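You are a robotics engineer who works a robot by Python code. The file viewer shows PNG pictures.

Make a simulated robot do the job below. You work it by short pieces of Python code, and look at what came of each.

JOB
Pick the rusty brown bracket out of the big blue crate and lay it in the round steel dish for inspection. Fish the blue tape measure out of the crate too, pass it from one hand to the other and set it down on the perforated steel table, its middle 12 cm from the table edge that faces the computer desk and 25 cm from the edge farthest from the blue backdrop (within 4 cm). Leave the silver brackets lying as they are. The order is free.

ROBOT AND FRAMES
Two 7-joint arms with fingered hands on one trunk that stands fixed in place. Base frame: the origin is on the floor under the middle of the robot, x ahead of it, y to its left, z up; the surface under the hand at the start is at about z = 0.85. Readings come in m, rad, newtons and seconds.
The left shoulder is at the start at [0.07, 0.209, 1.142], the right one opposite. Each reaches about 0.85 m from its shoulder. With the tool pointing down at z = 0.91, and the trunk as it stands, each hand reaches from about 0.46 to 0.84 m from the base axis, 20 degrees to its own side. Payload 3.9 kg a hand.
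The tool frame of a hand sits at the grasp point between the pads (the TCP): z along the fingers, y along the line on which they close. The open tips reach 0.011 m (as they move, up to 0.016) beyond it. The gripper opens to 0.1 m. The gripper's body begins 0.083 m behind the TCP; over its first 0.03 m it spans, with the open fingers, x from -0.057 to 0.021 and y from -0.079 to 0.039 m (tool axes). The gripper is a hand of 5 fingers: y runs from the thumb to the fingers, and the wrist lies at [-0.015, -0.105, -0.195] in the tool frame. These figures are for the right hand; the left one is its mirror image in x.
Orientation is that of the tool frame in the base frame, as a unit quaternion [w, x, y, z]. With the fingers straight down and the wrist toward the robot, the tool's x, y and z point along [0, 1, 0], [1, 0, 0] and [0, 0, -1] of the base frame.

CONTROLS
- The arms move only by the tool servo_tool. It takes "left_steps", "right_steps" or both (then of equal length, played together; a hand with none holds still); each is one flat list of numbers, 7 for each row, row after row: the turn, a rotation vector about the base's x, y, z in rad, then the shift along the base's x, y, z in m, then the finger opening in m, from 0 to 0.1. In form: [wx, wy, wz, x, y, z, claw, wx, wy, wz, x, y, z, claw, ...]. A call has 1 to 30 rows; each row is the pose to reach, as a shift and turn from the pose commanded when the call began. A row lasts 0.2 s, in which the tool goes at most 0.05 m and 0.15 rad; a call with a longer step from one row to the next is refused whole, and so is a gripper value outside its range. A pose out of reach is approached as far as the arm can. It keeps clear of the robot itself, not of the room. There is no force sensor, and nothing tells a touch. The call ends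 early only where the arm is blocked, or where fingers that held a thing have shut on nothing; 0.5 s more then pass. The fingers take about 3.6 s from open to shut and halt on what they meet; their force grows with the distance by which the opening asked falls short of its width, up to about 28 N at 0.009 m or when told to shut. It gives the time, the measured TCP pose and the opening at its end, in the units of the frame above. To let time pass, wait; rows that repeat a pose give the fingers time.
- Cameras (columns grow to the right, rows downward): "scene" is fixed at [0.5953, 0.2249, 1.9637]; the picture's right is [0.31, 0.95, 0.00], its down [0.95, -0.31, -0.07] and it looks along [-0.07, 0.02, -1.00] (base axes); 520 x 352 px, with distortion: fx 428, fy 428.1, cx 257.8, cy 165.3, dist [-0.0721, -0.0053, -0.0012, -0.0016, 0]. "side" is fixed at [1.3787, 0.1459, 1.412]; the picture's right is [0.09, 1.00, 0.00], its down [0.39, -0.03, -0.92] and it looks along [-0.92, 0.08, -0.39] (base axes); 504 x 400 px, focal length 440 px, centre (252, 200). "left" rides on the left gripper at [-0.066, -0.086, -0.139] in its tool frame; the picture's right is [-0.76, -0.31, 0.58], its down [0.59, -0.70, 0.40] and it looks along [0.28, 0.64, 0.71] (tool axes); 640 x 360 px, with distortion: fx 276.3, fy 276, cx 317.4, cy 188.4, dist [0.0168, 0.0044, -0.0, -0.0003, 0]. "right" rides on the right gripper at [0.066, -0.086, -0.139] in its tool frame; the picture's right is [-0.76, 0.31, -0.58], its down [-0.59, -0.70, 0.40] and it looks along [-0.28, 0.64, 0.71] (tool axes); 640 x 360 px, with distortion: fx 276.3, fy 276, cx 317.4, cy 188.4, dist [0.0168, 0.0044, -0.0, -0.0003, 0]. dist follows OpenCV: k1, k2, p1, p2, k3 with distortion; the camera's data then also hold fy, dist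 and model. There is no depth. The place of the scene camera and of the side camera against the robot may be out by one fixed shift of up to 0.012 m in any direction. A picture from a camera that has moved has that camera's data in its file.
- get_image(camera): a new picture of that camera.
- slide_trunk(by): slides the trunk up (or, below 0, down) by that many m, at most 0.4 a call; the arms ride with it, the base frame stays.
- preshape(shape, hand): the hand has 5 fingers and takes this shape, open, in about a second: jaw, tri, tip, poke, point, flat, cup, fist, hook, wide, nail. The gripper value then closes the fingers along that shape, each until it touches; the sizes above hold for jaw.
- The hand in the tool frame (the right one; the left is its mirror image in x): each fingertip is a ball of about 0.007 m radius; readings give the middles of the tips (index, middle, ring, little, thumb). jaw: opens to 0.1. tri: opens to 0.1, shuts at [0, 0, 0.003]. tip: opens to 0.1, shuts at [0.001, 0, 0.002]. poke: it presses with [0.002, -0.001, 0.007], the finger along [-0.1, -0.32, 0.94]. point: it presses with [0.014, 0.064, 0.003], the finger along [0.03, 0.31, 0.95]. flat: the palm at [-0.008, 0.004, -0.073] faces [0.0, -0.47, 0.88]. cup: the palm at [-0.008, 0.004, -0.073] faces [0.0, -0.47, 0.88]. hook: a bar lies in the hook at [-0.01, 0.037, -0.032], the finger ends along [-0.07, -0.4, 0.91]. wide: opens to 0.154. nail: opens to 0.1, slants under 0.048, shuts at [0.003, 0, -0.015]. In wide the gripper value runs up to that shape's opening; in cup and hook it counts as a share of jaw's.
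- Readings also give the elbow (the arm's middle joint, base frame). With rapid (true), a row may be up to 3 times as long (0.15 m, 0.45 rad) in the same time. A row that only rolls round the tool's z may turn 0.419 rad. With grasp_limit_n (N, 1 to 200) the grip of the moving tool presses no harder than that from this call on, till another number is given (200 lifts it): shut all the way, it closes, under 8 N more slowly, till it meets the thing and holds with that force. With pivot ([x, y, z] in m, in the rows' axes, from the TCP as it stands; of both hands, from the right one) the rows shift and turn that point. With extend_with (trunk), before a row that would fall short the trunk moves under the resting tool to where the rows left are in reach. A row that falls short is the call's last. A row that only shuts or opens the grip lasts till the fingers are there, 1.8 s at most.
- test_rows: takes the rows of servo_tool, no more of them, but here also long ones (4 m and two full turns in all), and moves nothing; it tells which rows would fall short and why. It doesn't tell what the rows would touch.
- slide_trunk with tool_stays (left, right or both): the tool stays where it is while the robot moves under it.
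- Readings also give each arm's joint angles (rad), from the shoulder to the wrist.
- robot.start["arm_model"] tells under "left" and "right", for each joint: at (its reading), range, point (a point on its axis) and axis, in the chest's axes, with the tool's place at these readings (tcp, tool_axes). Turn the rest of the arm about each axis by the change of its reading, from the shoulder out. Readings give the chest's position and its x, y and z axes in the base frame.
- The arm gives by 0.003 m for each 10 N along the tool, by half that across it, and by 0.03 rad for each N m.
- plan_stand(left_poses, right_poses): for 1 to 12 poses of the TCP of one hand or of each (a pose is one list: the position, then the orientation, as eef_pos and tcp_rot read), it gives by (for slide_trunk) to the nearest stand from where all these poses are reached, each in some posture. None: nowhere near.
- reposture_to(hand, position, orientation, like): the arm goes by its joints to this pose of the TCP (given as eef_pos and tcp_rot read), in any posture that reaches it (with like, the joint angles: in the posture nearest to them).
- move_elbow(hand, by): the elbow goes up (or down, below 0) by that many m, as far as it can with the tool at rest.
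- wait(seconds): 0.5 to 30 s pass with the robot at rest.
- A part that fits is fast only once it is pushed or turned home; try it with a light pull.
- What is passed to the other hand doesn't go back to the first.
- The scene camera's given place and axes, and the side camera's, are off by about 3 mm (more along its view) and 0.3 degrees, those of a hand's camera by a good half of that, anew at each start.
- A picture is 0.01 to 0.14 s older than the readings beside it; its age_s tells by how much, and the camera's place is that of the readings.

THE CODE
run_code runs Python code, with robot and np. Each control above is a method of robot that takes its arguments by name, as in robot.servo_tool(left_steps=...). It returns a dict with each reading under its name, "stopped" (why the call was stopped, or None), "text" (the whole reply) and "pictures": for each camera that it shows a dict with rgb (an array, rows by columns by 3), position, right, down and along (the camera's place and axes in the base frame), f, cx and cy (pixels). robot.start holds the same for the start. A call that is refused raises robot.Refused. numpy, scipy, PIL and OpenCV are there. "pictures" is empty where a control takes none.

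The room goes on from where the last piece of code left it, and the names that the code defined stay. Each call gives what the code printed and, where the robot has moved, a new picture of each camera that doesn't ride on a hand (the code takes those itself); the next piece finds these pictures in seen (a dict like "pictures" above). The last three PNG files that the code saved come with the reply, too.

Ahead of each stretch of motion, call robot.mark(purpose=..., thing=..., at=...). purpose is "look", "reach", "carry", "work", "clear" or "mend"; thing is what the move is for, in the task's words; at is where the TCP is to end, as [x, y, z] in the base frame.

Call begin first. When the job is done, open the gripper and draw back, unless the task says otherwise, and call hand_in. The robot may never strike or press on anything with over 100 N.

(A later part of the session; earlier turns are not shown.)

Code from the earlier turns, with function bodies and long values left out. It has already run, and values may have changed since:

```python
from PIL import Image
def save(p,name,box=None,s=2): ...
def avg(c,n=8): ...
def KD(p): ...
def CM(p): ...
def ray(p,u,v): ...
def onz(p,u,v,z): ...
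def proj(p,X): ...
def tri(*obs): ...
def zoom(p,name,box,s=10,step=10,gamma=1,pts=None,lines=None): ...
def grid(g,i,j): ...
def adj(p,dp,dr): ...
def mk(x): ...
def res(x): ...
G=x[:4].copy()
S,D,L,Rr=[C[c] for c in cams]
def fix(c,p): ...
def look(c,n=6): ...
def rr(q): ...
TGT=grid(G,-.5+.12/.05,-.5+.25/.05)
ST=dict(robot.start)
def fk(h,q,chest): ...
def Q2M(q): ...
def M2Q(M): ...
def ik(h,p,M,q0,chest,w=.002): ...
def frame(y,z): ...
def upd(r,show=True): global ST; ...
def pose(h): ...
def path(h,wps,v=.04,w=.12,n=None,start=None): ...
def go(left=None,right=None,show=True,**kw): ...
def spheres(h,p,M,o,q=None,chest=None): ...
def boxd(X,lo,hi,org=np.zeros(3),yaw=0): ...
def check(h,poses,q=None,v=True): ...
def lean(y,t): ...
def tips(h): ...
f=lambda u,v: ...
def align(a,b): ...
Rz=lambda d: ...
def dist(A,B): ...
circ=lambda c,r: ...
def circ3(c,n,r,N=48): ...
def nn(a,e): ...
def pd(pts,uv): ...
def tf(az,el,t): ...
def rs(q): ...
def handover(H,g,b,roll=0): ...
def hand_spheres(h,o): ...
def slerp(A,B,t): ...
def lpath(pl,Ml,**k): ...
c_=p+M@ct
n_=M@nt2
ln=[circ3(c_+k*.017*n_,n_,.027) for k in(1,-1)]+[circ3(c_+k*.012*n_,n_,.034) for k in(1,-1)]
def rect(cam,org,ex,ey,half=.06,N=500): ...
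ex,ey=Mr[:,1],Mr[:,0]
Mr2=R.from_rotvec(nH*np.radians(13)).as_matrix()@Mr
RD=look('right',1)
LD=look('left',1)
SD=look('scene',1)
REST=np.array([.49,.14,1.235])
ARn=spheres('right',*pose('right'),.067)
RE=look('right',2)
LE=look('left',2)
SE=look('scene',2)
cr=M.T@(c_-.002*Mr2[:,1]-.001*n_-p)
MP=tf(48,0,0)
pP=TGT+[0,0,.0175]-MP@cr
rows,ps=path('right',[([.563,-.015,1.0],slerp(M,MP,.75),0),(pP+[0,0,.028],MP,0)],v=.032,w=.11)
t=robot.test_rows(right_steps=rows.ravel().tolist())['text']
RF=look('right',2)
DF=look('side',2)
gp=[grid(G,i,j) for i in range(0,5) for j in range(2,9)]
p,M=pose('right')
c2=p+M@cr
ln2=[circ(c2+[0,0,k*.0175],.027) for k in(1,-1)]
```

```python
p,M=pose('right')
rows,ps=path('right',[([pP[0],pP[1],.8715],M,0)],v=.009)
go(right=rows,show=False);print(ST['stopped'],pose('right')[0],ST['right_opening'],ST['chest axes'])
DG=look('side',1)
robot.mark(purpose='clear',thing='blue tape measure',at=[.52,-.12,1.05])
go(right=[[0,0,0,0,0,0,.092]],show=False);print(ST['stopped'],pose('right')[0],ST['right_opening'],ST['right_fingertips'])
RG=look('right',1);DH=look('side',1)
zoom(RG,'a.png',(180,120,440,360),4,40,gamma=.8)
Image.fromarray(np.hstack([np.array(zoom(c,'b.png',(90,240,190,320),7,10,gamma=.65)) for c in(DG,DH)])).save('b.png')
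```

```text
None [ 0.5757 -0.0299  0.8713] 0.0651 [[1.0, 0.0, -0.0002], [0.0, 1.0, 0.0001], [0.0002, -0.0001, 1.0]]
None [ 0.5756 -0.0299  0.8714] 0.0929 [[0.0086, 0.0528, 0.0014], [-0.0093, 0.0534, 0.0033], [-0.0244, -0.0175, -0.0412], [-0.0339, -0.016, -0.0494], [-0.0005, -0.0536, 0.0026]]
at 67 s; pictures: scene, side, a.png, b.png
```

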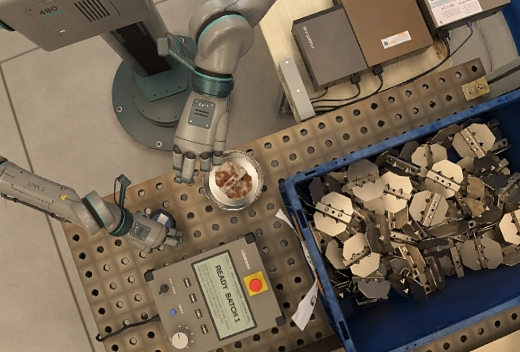

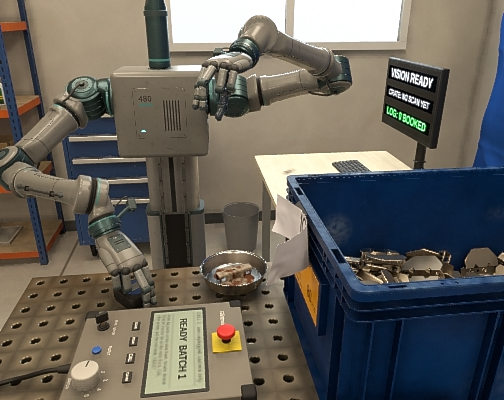

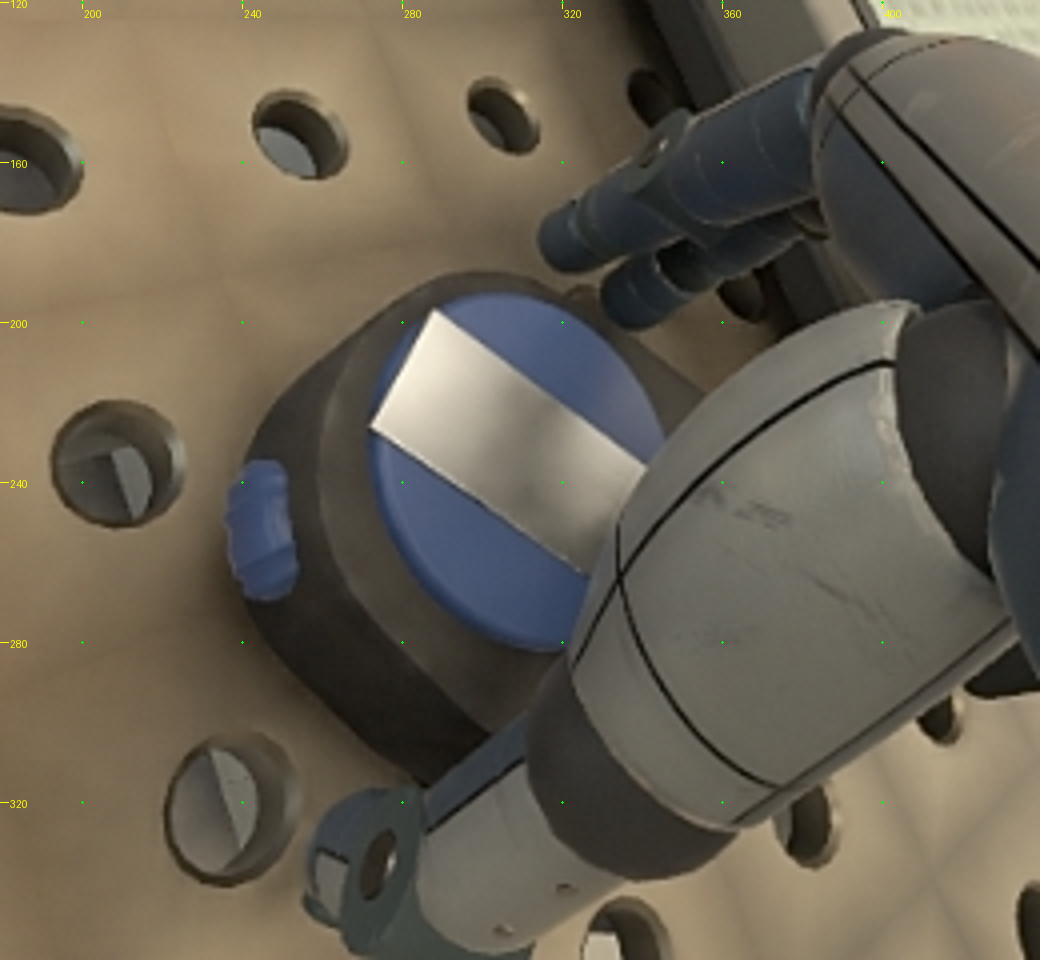

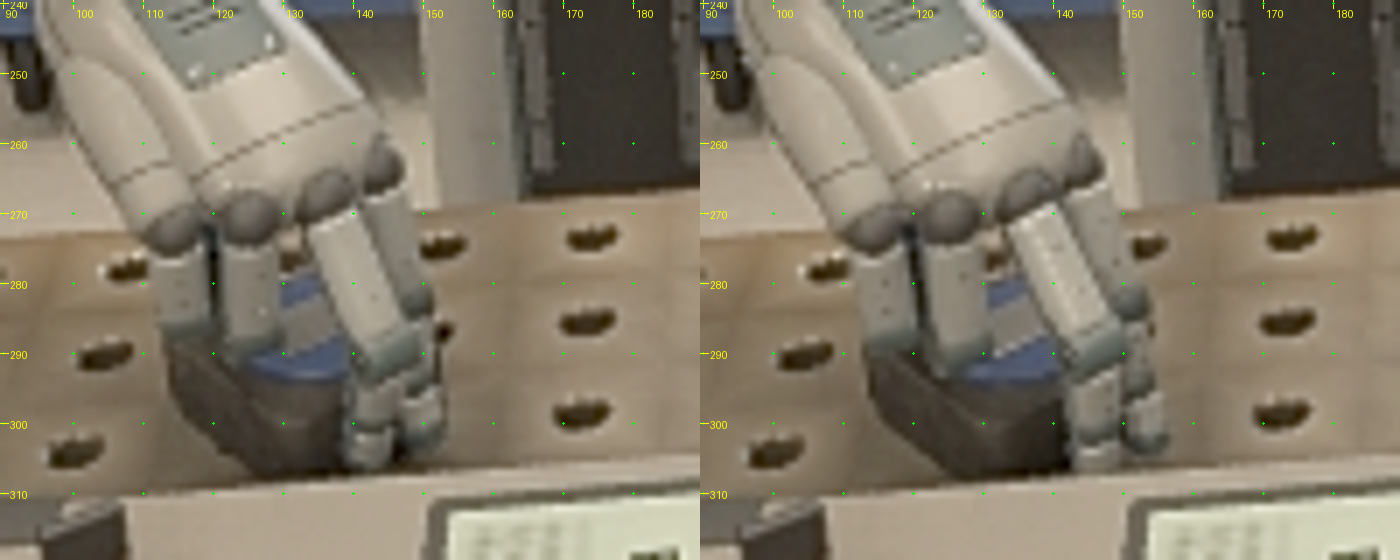

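```python
p,M=pose('right')
rows,ps=path('right',[(p+[0,0,.06],M,.098),([.52,-.12,1.05],M,.1)],v=.035)
t=robot.test_rows(right_steps=rows.ravel().tolist())['text'];assert t.startswith('every'),t
go(right=rows,show=False);print(ST['stopped'],pose('right')[0])
SZ=look('scene',4);DZ=look('side',4)
zoom(SZ,'a.png',(40,130,290,290),6,20,gamma=.8,lines=[circ(TGT+[0,0,.035],.027)])
Image.fromarray(np.vstack([np.hstack([S['rgb'][:,:504],SZ['rgb'][:,:504]]),np.hstack([D['rgb'],DZ['rgb']])])).resize((1612,1203),Image.BICUBIC).save('b.png')
a=SZ['rgb'].astype(int);m=(a[...,2]-a[...,0]>15);m[:200]=0;m[240:]=0;m[:,:140]=0;m[:,185:]=0
v,u=np.nonzero(m);X=onz(SZ,u.mean(),v.mean(),.884);print(X,(X-grid(G,-.5,-.5))@Rz(np.degrees(G[3])))
```

```text
None [ 0.5185 -0.1202  1.0503]
[ 0.5749 -0.0248  0.884 ] [0.123  0.2531 0.0356]
at 69 s; pictures: scene, side, a.png, b.png
```

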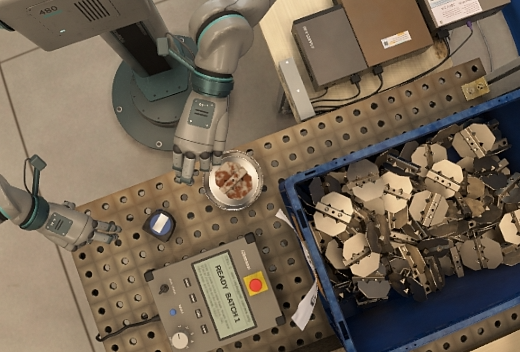

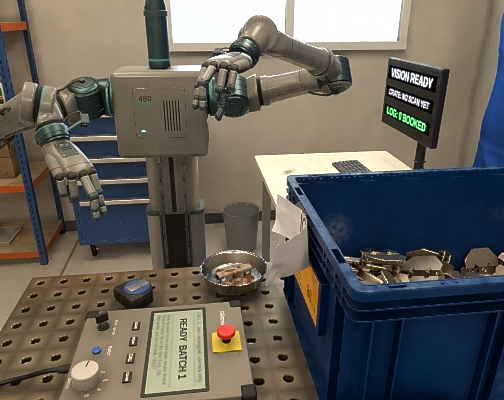

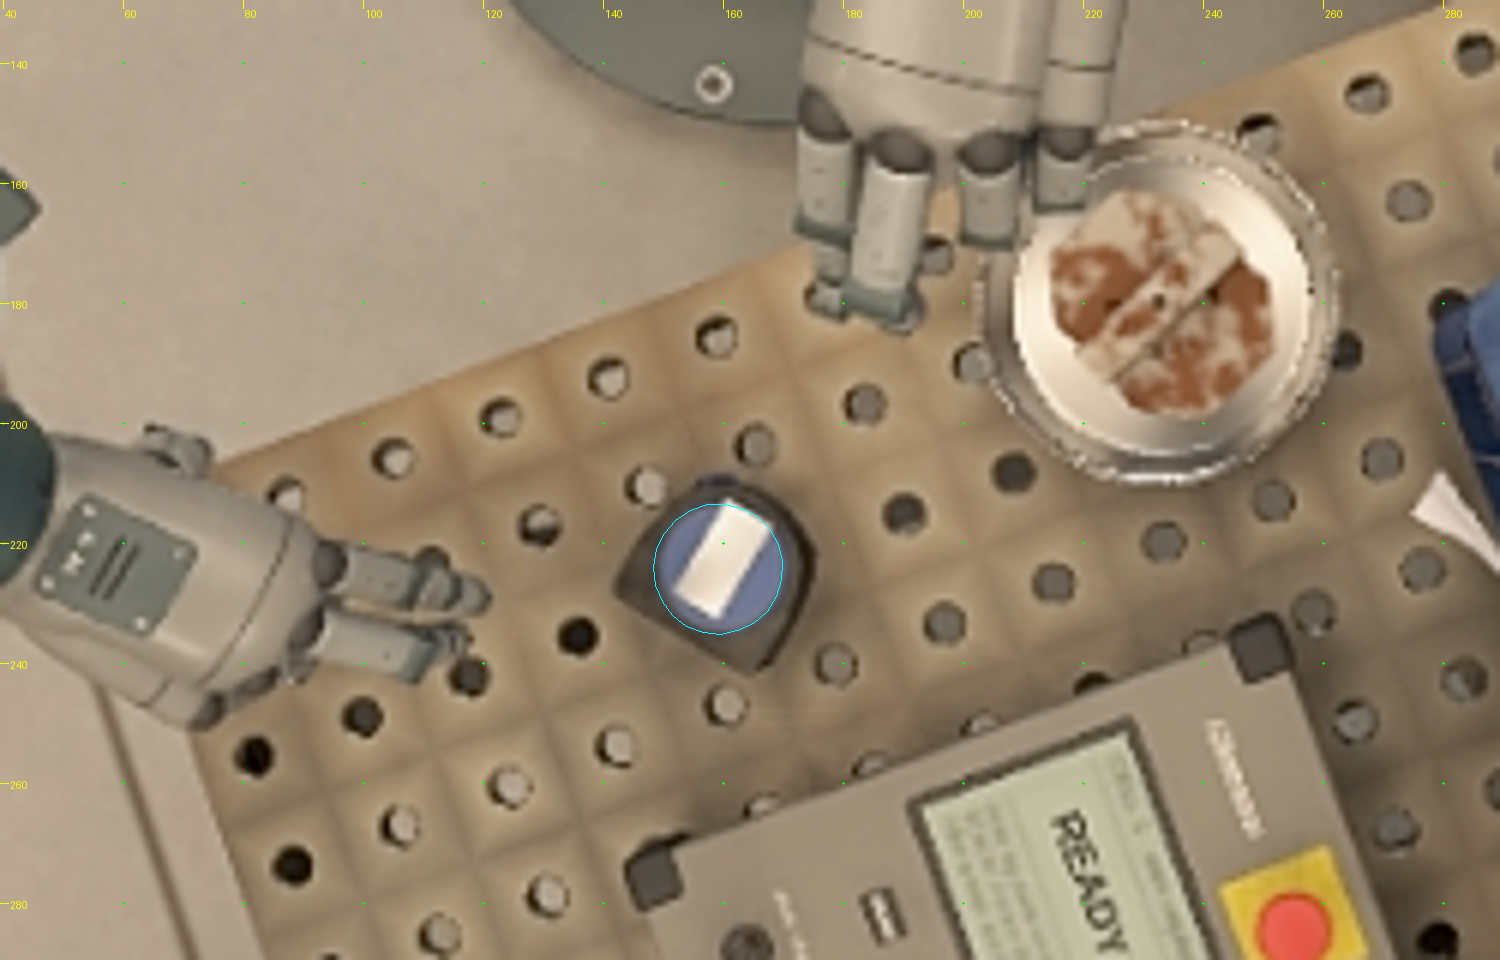

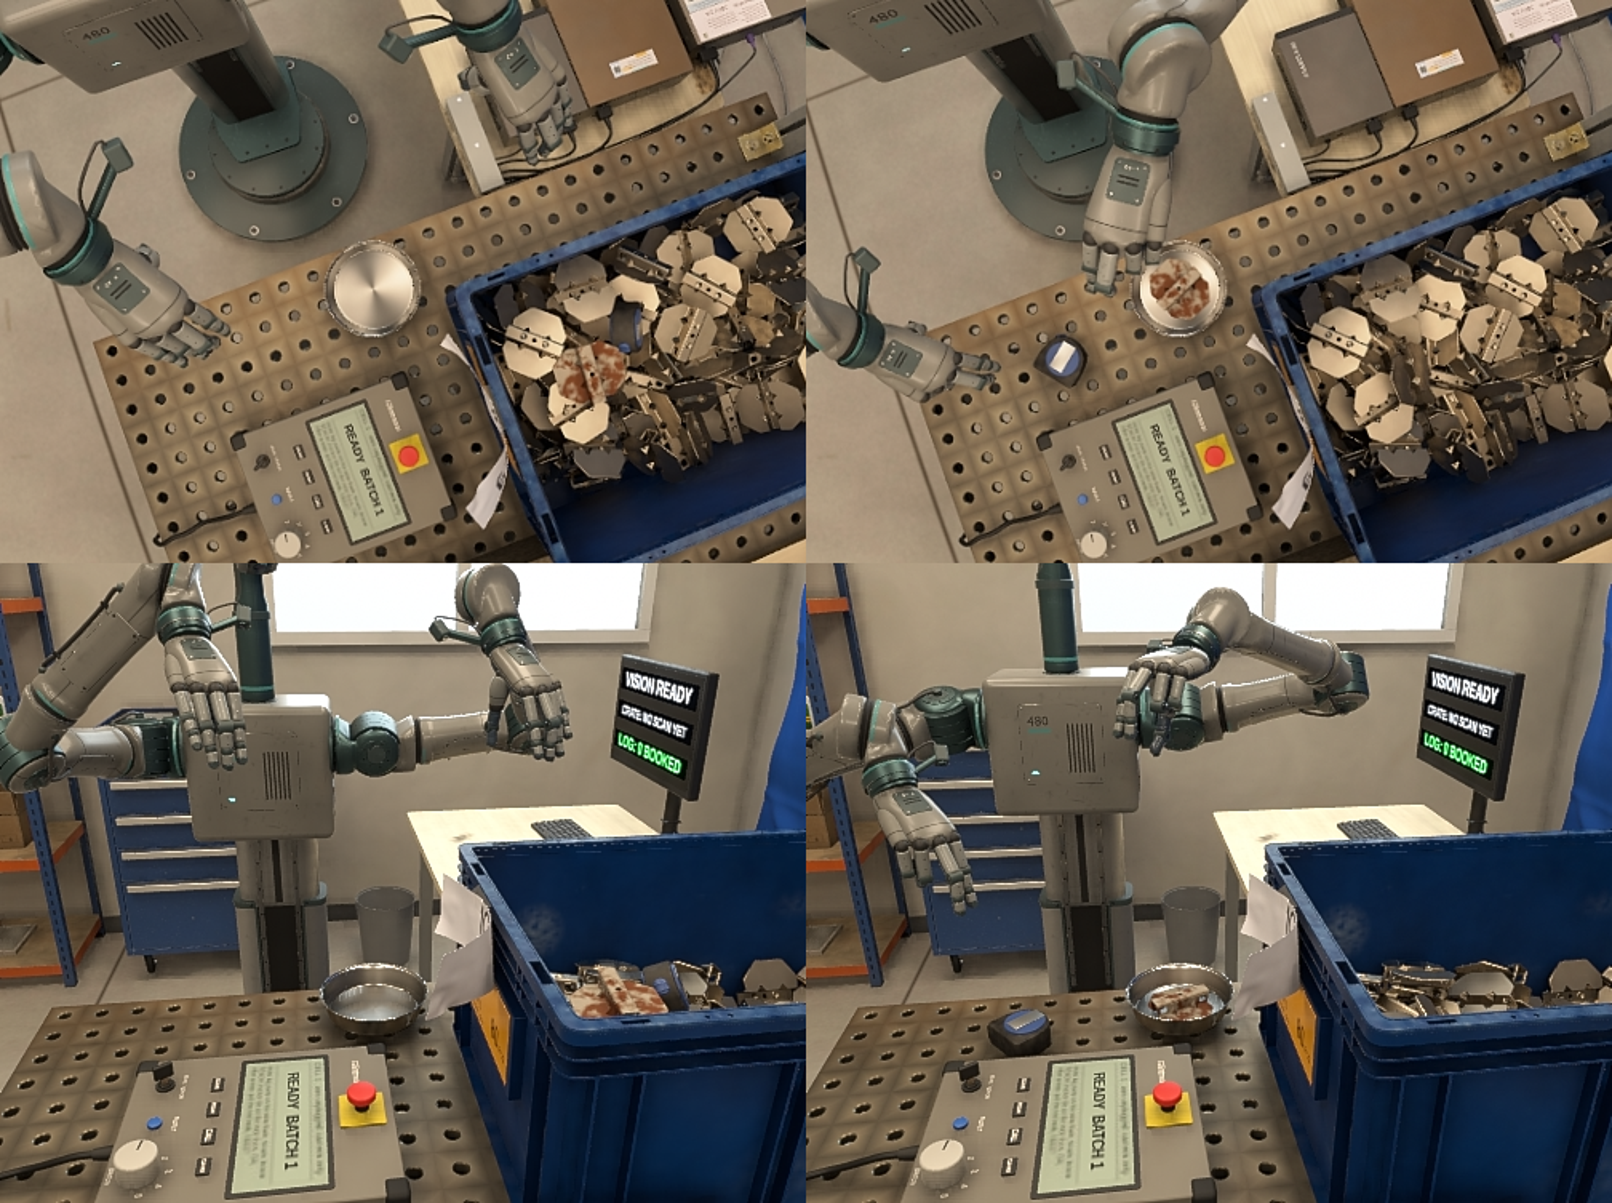

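Request:
hand_in()

```text
Handed in.
```

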